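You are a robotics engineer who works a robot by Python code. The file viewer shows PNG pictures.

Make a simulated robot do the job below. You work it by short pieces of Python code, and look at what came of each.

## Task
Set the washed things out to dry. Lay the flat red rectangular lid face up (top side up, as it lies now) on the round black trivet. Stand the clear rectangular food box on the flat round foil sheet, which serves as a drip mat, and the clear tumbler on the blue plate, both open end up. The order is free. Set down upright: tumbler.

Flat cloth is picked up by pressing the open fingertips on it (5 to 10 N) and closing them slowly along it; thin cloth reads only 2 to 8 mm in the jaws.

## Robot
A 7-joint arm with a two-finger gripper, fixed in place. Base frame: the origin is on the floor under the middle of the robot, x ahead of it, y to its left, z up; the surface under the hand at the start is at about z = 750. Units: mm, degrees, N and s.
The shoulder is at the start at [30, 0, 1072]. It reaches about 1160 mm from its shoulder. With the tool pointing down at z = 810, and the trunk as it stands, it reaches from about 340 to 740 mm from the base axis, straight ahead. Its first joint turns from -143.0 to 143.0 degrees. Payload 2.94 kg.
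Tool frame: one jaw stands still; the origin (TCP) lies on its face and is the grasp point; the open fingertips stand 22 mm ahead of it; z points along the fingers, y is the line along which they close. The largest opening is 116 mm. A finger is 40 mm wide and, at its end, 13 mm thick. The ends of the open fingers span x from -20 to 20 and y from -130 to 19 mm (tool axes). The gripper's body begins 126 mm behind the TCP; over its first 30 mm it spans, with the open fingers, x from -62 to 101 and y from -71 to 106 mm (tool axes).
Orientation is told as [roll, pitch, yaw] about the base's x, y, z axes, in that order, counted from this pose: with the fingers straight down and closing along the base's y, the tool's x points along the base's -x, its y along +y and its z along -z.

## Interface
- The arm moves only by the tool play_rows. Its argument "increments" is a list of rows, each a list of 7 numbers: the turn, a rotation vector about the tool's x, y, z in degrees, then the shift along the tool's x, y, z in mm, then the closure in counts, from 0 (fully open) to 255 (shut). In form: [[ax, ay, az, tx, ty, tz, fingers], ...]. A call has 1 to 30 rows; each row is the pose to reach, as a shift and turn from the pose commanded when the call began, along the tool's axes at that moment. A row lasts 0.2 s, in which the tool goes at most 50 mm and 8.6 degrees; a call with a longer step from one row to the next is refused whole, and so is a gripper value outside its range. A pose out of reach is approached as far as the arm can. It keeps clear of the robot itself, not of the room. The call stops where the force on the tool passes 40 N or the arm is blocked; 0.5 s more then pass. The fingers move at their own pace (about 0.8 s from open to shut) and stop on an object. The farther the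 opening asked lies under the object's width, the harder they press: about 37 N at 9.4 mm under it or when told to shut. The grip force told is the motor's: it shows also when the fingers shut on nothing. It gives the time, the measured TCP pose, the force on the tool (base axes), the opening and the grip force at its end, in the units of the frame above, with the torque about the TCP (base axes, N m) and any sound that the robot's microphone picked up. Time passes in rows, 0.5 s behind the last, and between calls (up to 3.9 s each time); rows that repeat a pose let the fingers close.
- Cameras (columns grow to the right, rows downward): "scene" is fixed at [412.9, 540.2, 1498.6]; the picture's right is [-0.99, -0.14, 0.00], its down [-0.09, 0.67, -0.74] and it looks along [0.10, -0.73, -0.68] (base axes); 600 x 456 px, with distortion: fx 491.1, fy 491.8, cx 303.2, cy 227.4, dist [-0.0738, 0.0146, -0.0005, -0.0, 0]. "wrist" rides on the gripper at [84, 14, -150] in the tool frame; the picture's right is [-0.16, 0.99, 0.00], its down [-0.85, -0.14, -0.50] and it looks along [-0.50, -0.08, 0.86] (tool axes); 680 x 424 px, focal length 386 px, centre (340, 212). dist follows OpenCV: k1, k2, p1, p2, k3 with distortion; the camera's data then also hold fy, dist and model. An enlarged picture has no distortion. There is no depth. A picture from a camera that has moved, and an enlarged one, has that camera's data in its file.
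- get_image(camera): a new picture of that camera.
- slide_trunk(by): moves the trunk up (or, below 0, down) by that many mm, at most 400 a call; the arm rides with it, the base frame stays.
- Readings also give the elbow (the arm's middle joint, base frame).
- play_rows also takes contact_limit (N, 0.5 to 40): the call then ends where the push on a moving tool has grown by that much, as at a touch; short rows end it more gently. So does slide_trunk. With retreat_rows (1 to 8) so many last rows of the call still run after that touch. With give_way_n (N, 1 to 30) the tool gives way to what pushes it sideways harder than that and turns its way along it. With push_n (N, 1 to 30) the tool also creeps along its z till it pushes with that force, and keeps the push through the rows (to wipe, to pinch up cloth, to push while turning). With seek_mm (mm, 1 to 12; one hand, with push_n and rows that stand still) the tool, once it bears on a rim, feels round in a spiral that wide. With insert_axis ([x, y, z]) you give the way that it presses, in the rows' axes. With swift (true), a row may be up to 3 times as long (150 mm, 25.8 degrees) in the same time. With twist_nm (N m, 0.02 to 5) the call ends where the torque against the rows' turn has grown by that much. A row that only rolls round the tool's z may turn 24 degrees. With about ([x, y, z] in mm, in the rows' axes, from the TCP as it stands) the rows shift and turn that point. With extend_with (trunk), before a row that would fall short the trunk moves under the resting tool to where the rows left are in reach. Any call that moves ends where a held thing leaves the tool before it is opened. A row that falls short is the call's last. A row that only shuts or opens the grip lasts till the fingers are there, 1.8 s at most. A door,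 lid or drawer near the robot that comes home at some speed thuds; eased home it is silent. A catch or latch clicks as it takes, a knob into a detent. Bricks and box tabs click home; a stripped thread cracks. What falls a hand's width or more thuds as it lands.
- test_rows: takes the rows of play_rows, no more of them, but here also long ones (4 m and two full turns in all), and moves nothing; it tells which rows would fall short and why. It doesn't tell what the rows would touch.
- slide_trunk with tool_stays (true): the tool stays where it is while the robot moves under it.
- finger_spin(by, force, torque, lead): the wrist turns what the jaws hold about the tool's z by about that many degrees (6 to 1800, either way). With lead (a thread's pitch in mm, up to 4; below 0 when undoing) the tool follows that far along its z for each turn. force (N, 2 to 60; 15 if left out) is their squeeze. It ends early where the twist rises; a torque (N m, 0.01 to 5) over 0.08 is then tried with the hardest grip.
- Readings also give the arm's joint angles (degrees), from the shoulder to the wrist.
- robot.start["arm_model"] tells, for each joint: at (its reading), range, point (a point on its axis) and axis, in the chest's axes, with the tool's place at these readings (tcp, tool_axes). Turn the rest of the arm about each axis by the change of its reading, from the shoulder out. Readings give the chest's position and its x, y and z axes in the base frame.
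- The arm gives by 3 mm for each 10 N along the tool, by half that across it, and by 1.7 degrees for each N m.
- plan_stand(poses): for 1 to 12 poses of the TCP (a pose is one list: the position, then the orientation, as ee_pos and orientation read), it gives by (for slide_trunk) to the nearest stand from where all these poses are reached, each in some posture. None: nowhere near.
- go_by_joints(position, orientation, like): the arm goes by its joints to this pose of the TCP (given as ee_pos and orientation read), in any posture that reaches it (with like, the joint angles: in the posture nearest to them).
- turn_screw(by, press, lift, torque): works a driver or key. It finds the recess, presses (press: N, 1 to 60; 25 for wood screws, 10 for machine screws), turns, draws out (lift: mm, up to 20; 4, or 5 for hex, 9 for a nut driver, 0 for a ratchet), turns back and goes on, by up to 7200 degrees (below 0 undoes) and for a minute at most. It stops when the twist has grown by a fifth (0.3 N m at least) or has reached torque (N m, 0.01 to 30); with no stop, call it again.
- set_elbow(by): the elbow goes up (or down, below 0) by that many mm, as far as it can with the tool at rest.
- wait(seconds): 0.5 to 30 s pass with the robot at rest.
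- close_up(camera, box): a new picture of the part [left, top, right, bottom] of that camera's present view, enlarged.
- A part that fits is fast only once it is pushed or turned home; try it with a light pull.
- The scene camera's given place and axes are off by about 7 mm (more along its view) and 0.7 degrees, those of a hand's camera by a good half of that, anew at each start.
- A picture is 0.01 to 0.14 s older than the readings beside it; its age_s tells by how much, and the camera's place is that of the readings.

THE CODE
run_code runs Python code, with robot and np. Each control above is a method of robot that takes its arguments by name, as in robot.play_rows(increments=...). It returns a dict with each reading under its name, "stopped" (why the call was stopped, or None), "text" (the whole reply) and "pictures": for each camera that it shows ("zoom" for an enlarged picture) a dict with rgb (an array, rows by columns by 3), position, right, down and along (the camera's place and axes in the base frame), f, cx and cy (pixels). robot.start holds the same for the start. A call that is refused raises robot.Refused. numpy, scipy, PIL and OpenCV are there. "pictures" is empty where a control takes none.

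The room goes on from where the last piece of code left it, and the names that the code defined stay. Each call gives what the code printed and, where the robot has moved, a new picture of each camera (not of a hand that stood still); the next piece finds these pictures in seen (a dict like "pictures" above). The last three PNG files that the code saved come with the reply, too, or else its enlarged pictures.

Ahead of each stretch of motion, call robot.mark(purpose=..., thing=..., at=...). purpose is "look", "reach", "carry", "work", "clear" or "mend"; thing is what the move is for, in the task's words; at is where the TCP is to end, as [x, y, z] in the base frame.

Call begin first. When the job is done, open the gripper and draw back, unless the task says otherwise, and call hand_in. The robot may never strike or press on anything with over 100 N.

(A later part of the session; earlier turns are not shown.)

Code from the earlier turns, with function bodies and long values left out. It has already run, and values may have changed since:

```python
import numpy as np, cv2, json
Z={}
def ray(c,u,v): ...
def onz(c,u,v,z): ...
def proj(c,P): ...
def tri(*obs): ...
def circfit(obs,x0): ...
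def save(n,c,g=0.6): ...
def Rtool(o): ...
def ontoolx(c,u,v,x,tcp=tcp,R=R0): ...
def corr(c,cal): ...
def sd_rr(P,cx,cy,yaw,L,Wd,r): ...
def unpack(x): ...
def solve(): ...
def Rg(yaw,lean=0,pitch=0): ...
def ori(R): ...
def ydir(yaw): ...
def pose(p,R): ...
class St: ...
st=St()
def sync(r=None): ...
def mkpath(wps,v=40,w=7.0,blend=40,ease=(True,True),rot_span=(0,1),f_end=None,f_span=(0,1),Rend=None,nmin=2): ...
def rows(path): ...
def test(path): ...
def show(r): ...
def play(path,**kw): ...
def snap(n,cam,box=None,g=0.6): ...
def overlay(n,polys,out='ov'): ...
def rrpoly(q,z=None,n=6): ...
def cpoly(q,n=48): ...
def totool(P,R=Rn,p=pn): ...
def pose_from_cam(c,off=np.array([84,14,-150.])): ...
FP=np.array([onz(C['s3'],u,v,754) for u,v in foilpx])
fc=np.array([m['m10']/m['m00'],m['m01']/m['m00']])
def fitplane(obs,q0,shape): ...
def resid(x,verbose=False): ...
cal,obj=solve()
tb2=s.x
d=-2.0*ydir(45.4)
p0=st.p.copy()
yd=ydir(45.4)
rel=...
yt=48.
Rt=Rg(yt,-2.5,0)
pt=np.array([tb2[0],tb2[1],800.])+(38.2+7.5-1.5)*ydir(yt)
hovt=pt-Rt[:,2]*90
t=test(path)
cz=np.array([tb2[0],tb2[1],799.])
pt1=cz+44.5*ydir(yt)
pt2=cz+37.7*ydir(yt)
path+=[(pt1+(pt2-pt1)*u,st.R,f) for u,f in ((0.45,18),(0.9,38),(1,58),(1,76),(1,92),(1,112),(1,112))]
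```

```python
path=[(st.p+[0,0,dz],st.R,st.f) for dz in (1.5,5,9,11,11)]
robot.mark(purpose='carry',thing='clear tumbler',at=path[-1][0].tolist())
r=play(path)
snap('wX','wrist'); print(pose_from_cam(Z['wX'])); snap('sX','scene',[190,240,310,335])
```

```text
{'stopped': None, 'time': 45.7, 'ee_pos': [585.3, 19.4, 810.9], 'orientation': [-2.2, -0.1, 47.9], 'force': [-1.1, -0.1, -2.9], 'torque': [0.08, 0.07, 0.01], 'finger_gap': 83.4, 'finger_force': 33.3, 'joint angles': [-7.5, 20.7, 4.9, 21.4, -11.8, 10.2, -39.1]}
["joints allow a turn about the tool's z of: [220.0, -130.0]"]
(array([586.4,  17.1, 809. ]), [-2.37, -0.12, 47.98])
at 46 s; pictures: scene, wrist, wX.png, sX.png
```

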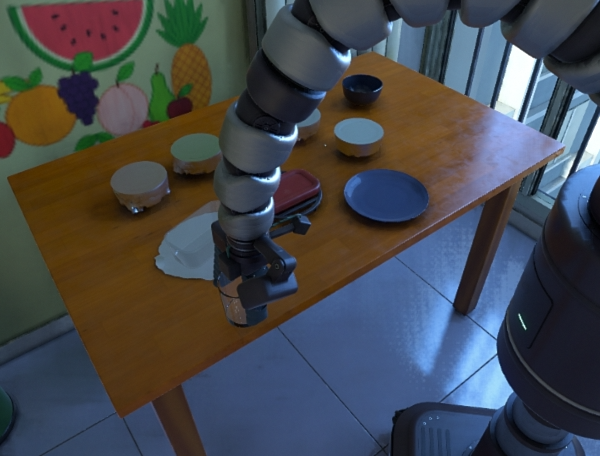

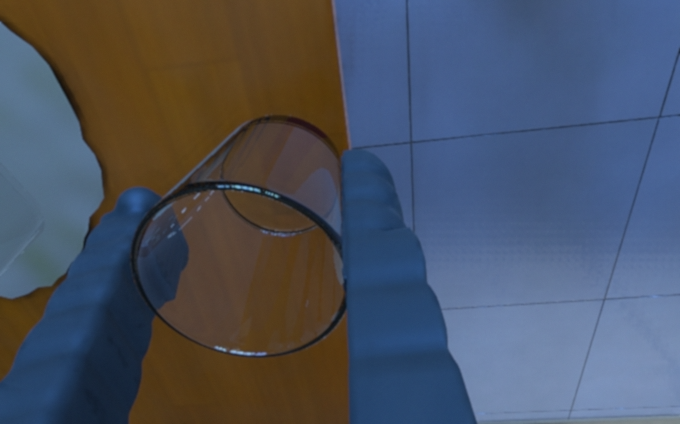

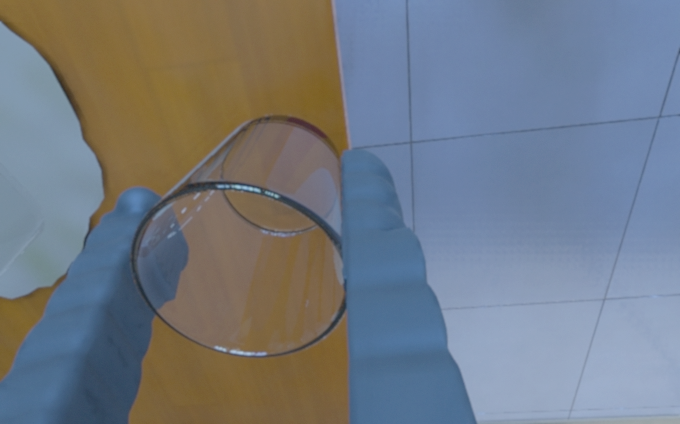

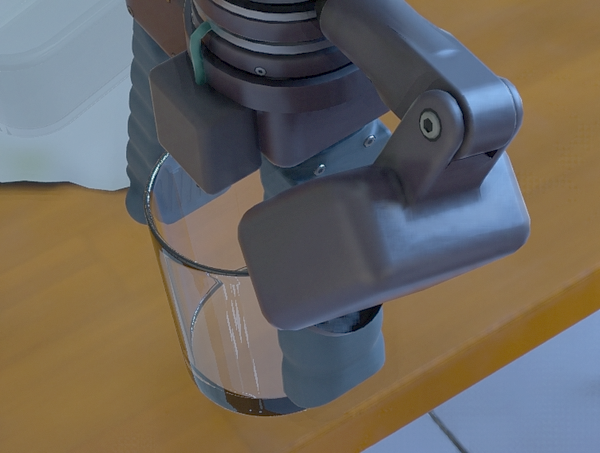

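```python
pl=obj['plate']; pp=np.array([pl[0],pl[1],804.])+37.7*ydir(yt)
path=mkpath([st.p+[-4,-6,40],pp+[3,5,46],pp+[0,0,17]],v=32,blend=[36,28])
t=test(path); print(pp)
if 'every row' in t['text']:
    robot.mark(purpose='carry',thing='clear tumbler',at=pp.tolist())
    r=play(path)
    snap('wY','wrist'); print(pose_from_cam(Z['wY'])); snap('sY','scene',[330,130,460,230],g=0.5)
    overlay('wY',[cpoly(obj['plate']),[[pl[0],pl[1],755]]])
```

```text
19 rows: every row is in reach
[ 333.1 -363.7  804. ]
{'stopped': None, 'time': 50.5, 'ee_pos': [333.3, -361.0, 818.7], 'orientation': [-2.1, 0.0, 48.0], 'force': [-0.1, 0.3, -2.4], 'torque': [0.07, 0.06, 0.01], 'finger_gap': 83.4, 'finger_force': 33.8, 'joint angles': [43.2, 17.2, 11.5, 27.6, -45.6, 6.2, -66.1]}
["joints allow a turn about the tool's z of: [310.0, -110.0]"]
(array([ 333.3, -361.5,  819.8]), [-2.35, -0.01, 48.15])
at 51 s; pictures: scene, wrist, wY.png, sY.png, ov.png
```

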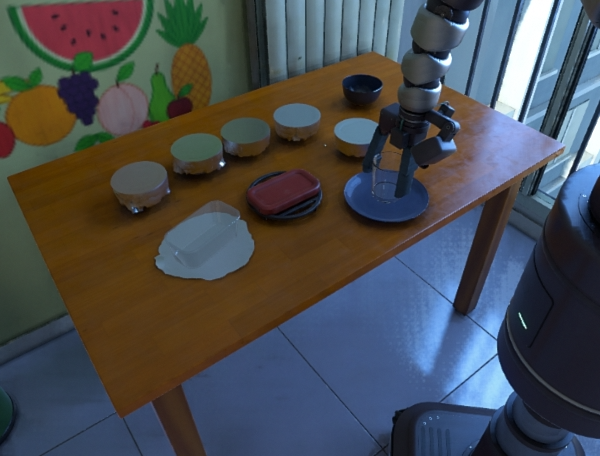

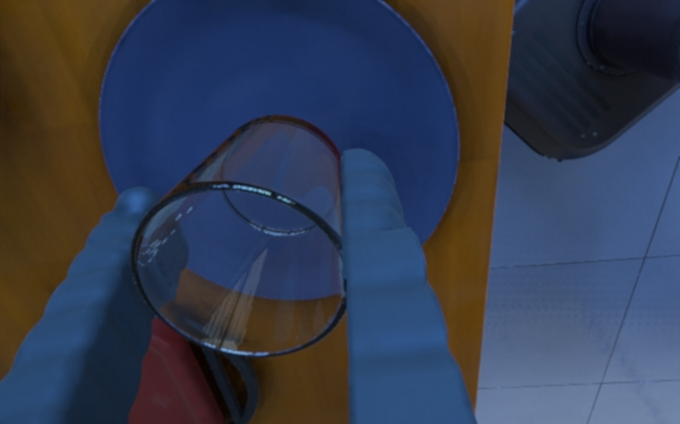

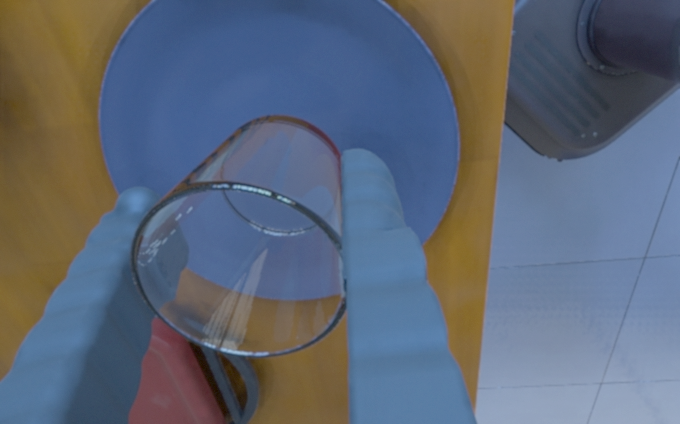

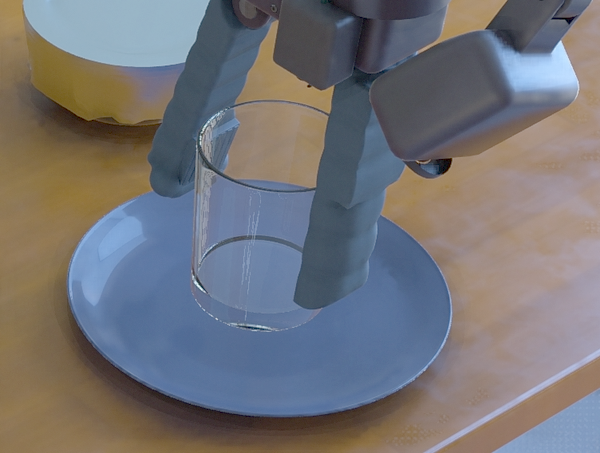

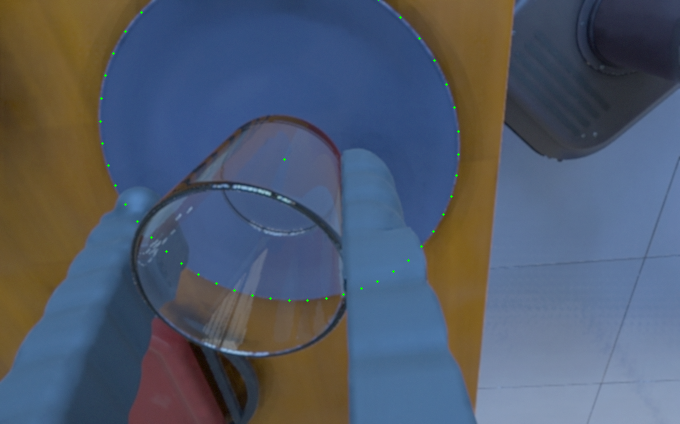

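```python
d=np.array([0,-2.,0])
path=[(st.p+d*min(1,dz/8)+[0,0,-dz],st.R,st.f) for dz in (4,8,10.5,12.5,14.5,16.5,18.5,20.5,22)]
robot.mark(purpose='carry',thing='clear tumbler',at=path[-1][0].tolist())
r=play(path,contact_limit=3.5)
snap('wZ','wrist'); print(pose_from_cam(Z['wZ'])); snap('sZ','scene',[330,130,460,230],g=0.5)
```

```text
{'stopped': "stopped in row 8: the force on the tool changed by as much as was asked; the commanded pose now lies on the row's line, as far along as the tool got", 'time': 52.6, 'ee_pos': [333.9, -365.5, 803.8], 'orientation': [-2.3, 0.0, 47.9], 'force': [0.2, -0.1, -0.2], 'torque': [-0.01, 0.05, 0.0], 'finger_gap': 83.4, 'finger_force': 34.6, 'joint angles': [43.2, 18.1, 11.5, 27.2, -46.0, 5.8, -66.1]}
["joints allow a turn about the tool's z of: [310.0, -110.0]", "stopped in row 8: the force on the tool changed by as much as was asked; the commanded pose now lies on the row's line, as far along as the tool got"]
(array([ 333.3, -364.7,  803.1]), [-2.41, 0.09, 47.96])
at 53 s; pictures: scene, wrist, wZ.png, sZ.png
```

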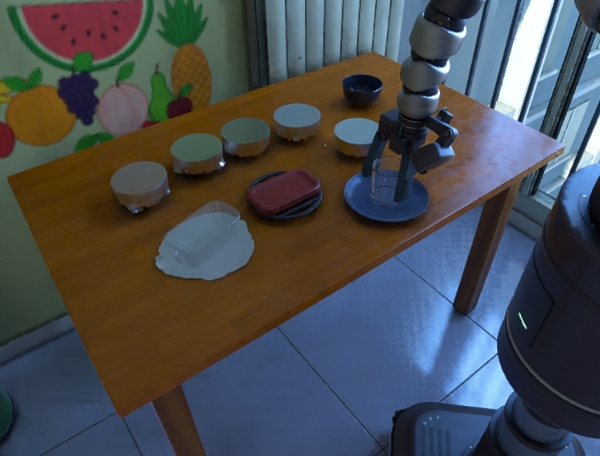

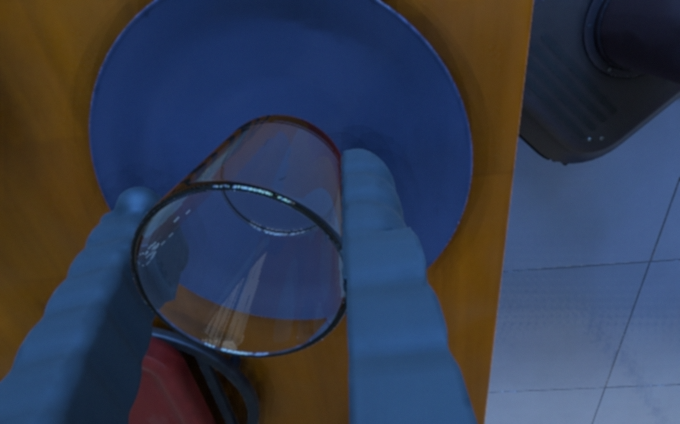

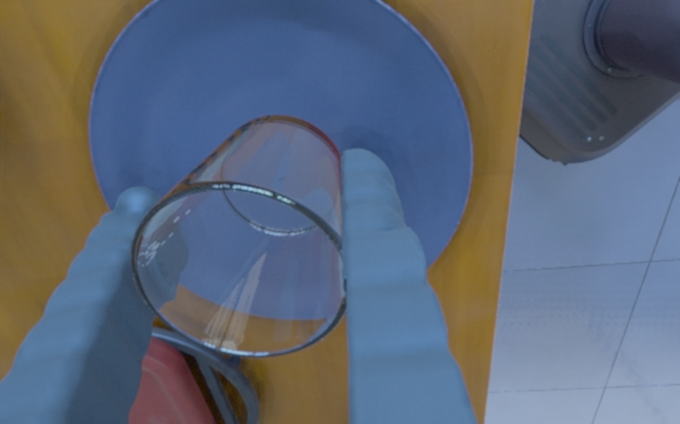

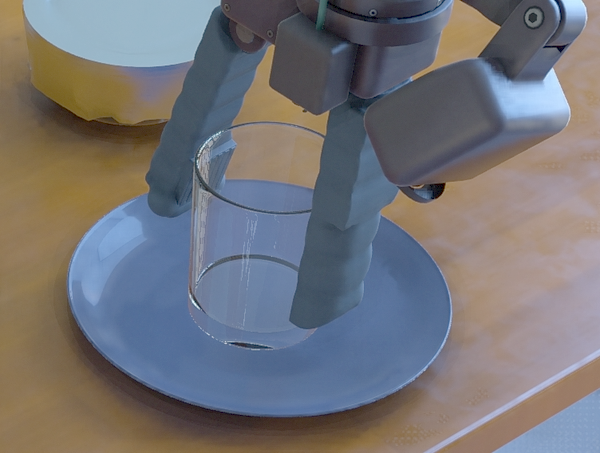

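```python
st.p=np.array([333.5,-365.,803.4]); st.R=Rg(48,-2.4,0)
p0=st.p.copy(); yd=ydir(48); up=-st.R[:,2]
path=[(p0,st.R,78),(p0+1*yd,st.R,52),(p0+4*yd,st.R,22),(p0+7*yd+3*up,st.R,0)]
path+=[(p0+7.5*yd+h*up,st.R,0) for h in (14,34,60,92,126,155,174,180)]
t=test(path)
if 'every row' in t['text']:
    robot.mark(purpose='clear',thing='clear tumbler',at=path[-1][0].tolist())
    r=play(path)
    snap('f1','scene',[140,160,340,312],g=0.6); snap('f2','scene',[320,130,450,230],g=0.6); snap('f3','wrist',g=0.6)
```

```text
12 rows: every row is in reach
{'stopped': None, 'time': 55.5, 'ee_pos': [322.2, -355.5, 983.1], 'orientation': [-2.2, -0.3, 47.9], 'force': [0.3, 0.0, 0.3], 'torque': [0.01, 0.03, -0.01], 'finger_gap': 115.6, 'finger_force': 0.1, 'joint angles': [40.5, 9.1, 17.9, 27.8, -46.6, 14.7, -70.8]}
["joints allow a turn about the tool's z of: [310.0, -110.0]"]
at 55 s; pictures: scene, wrist, f1.png, f2.png, f3.png
```

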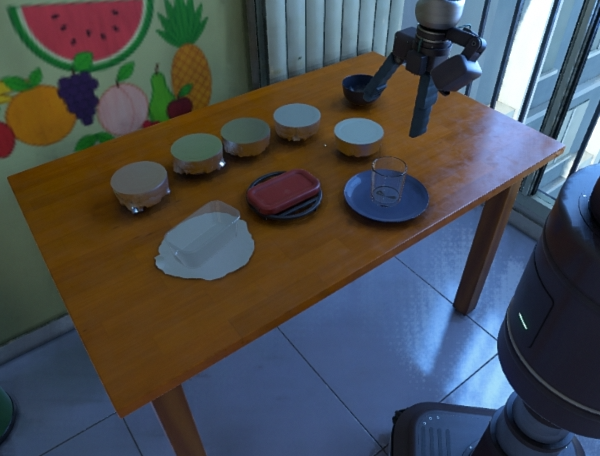

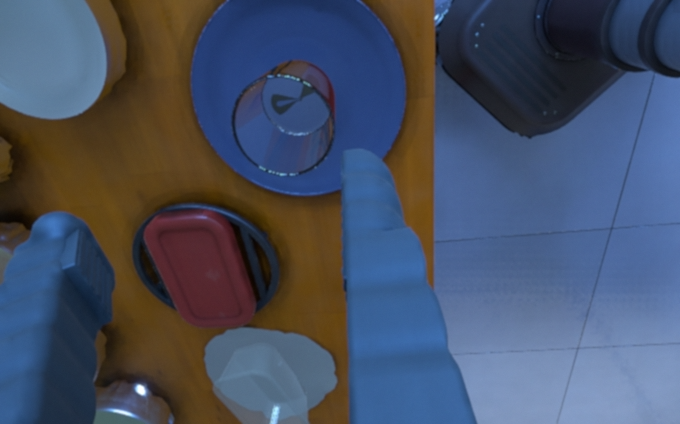

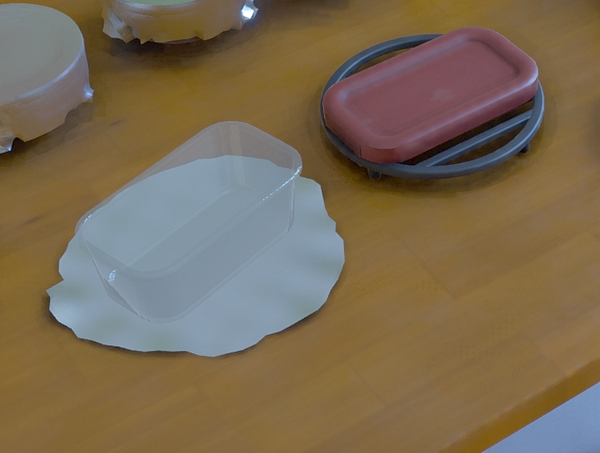

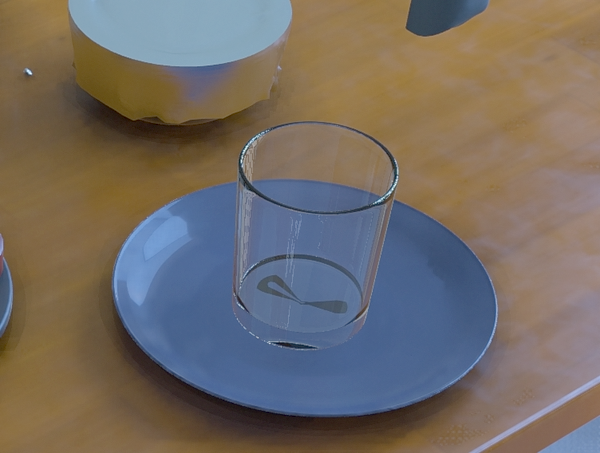

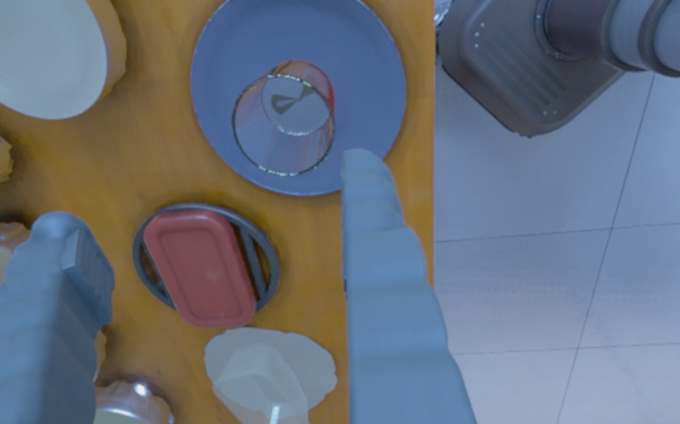

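```python
b=obj['box'].copy(); b[:2]=fc+[1.5,-2]; b[2]+=1
l=obj['lid'].copy(); l[:2]=obj['triv'][:2]; l[2]+=18.5
overlay('f1',[rrpoly(b),rrpoly(l),cpoly(obj['triv']),FP],'o1')
overlay('f2',[cpoly([pl[0],pl[1],obj['tumb'][2]+4.5,40]),cpoly(pl)],'o2')
```

```text
at 55 s; pictures: o1.png, o2.png
```

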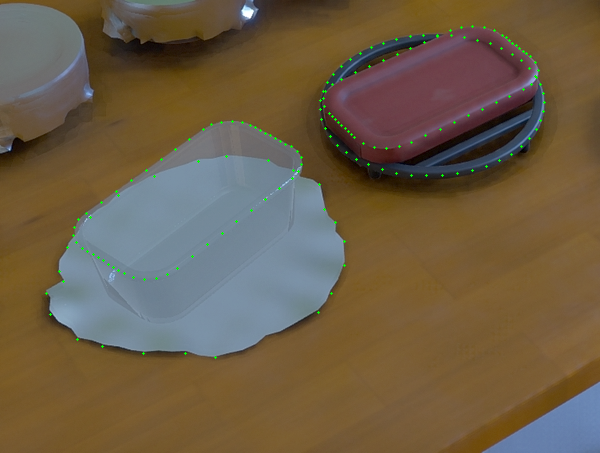

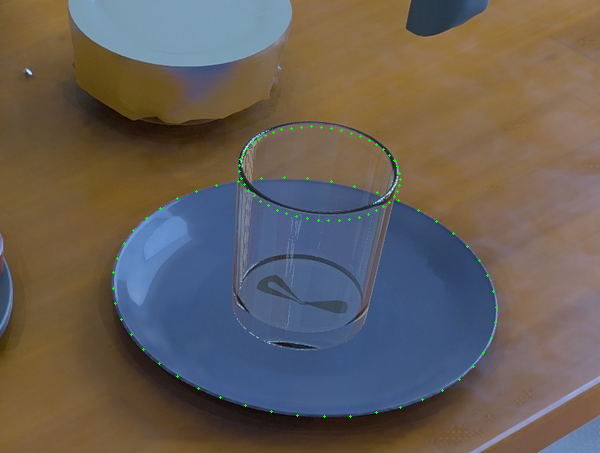

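Request:
hand_in()

```text
Handed in.
```

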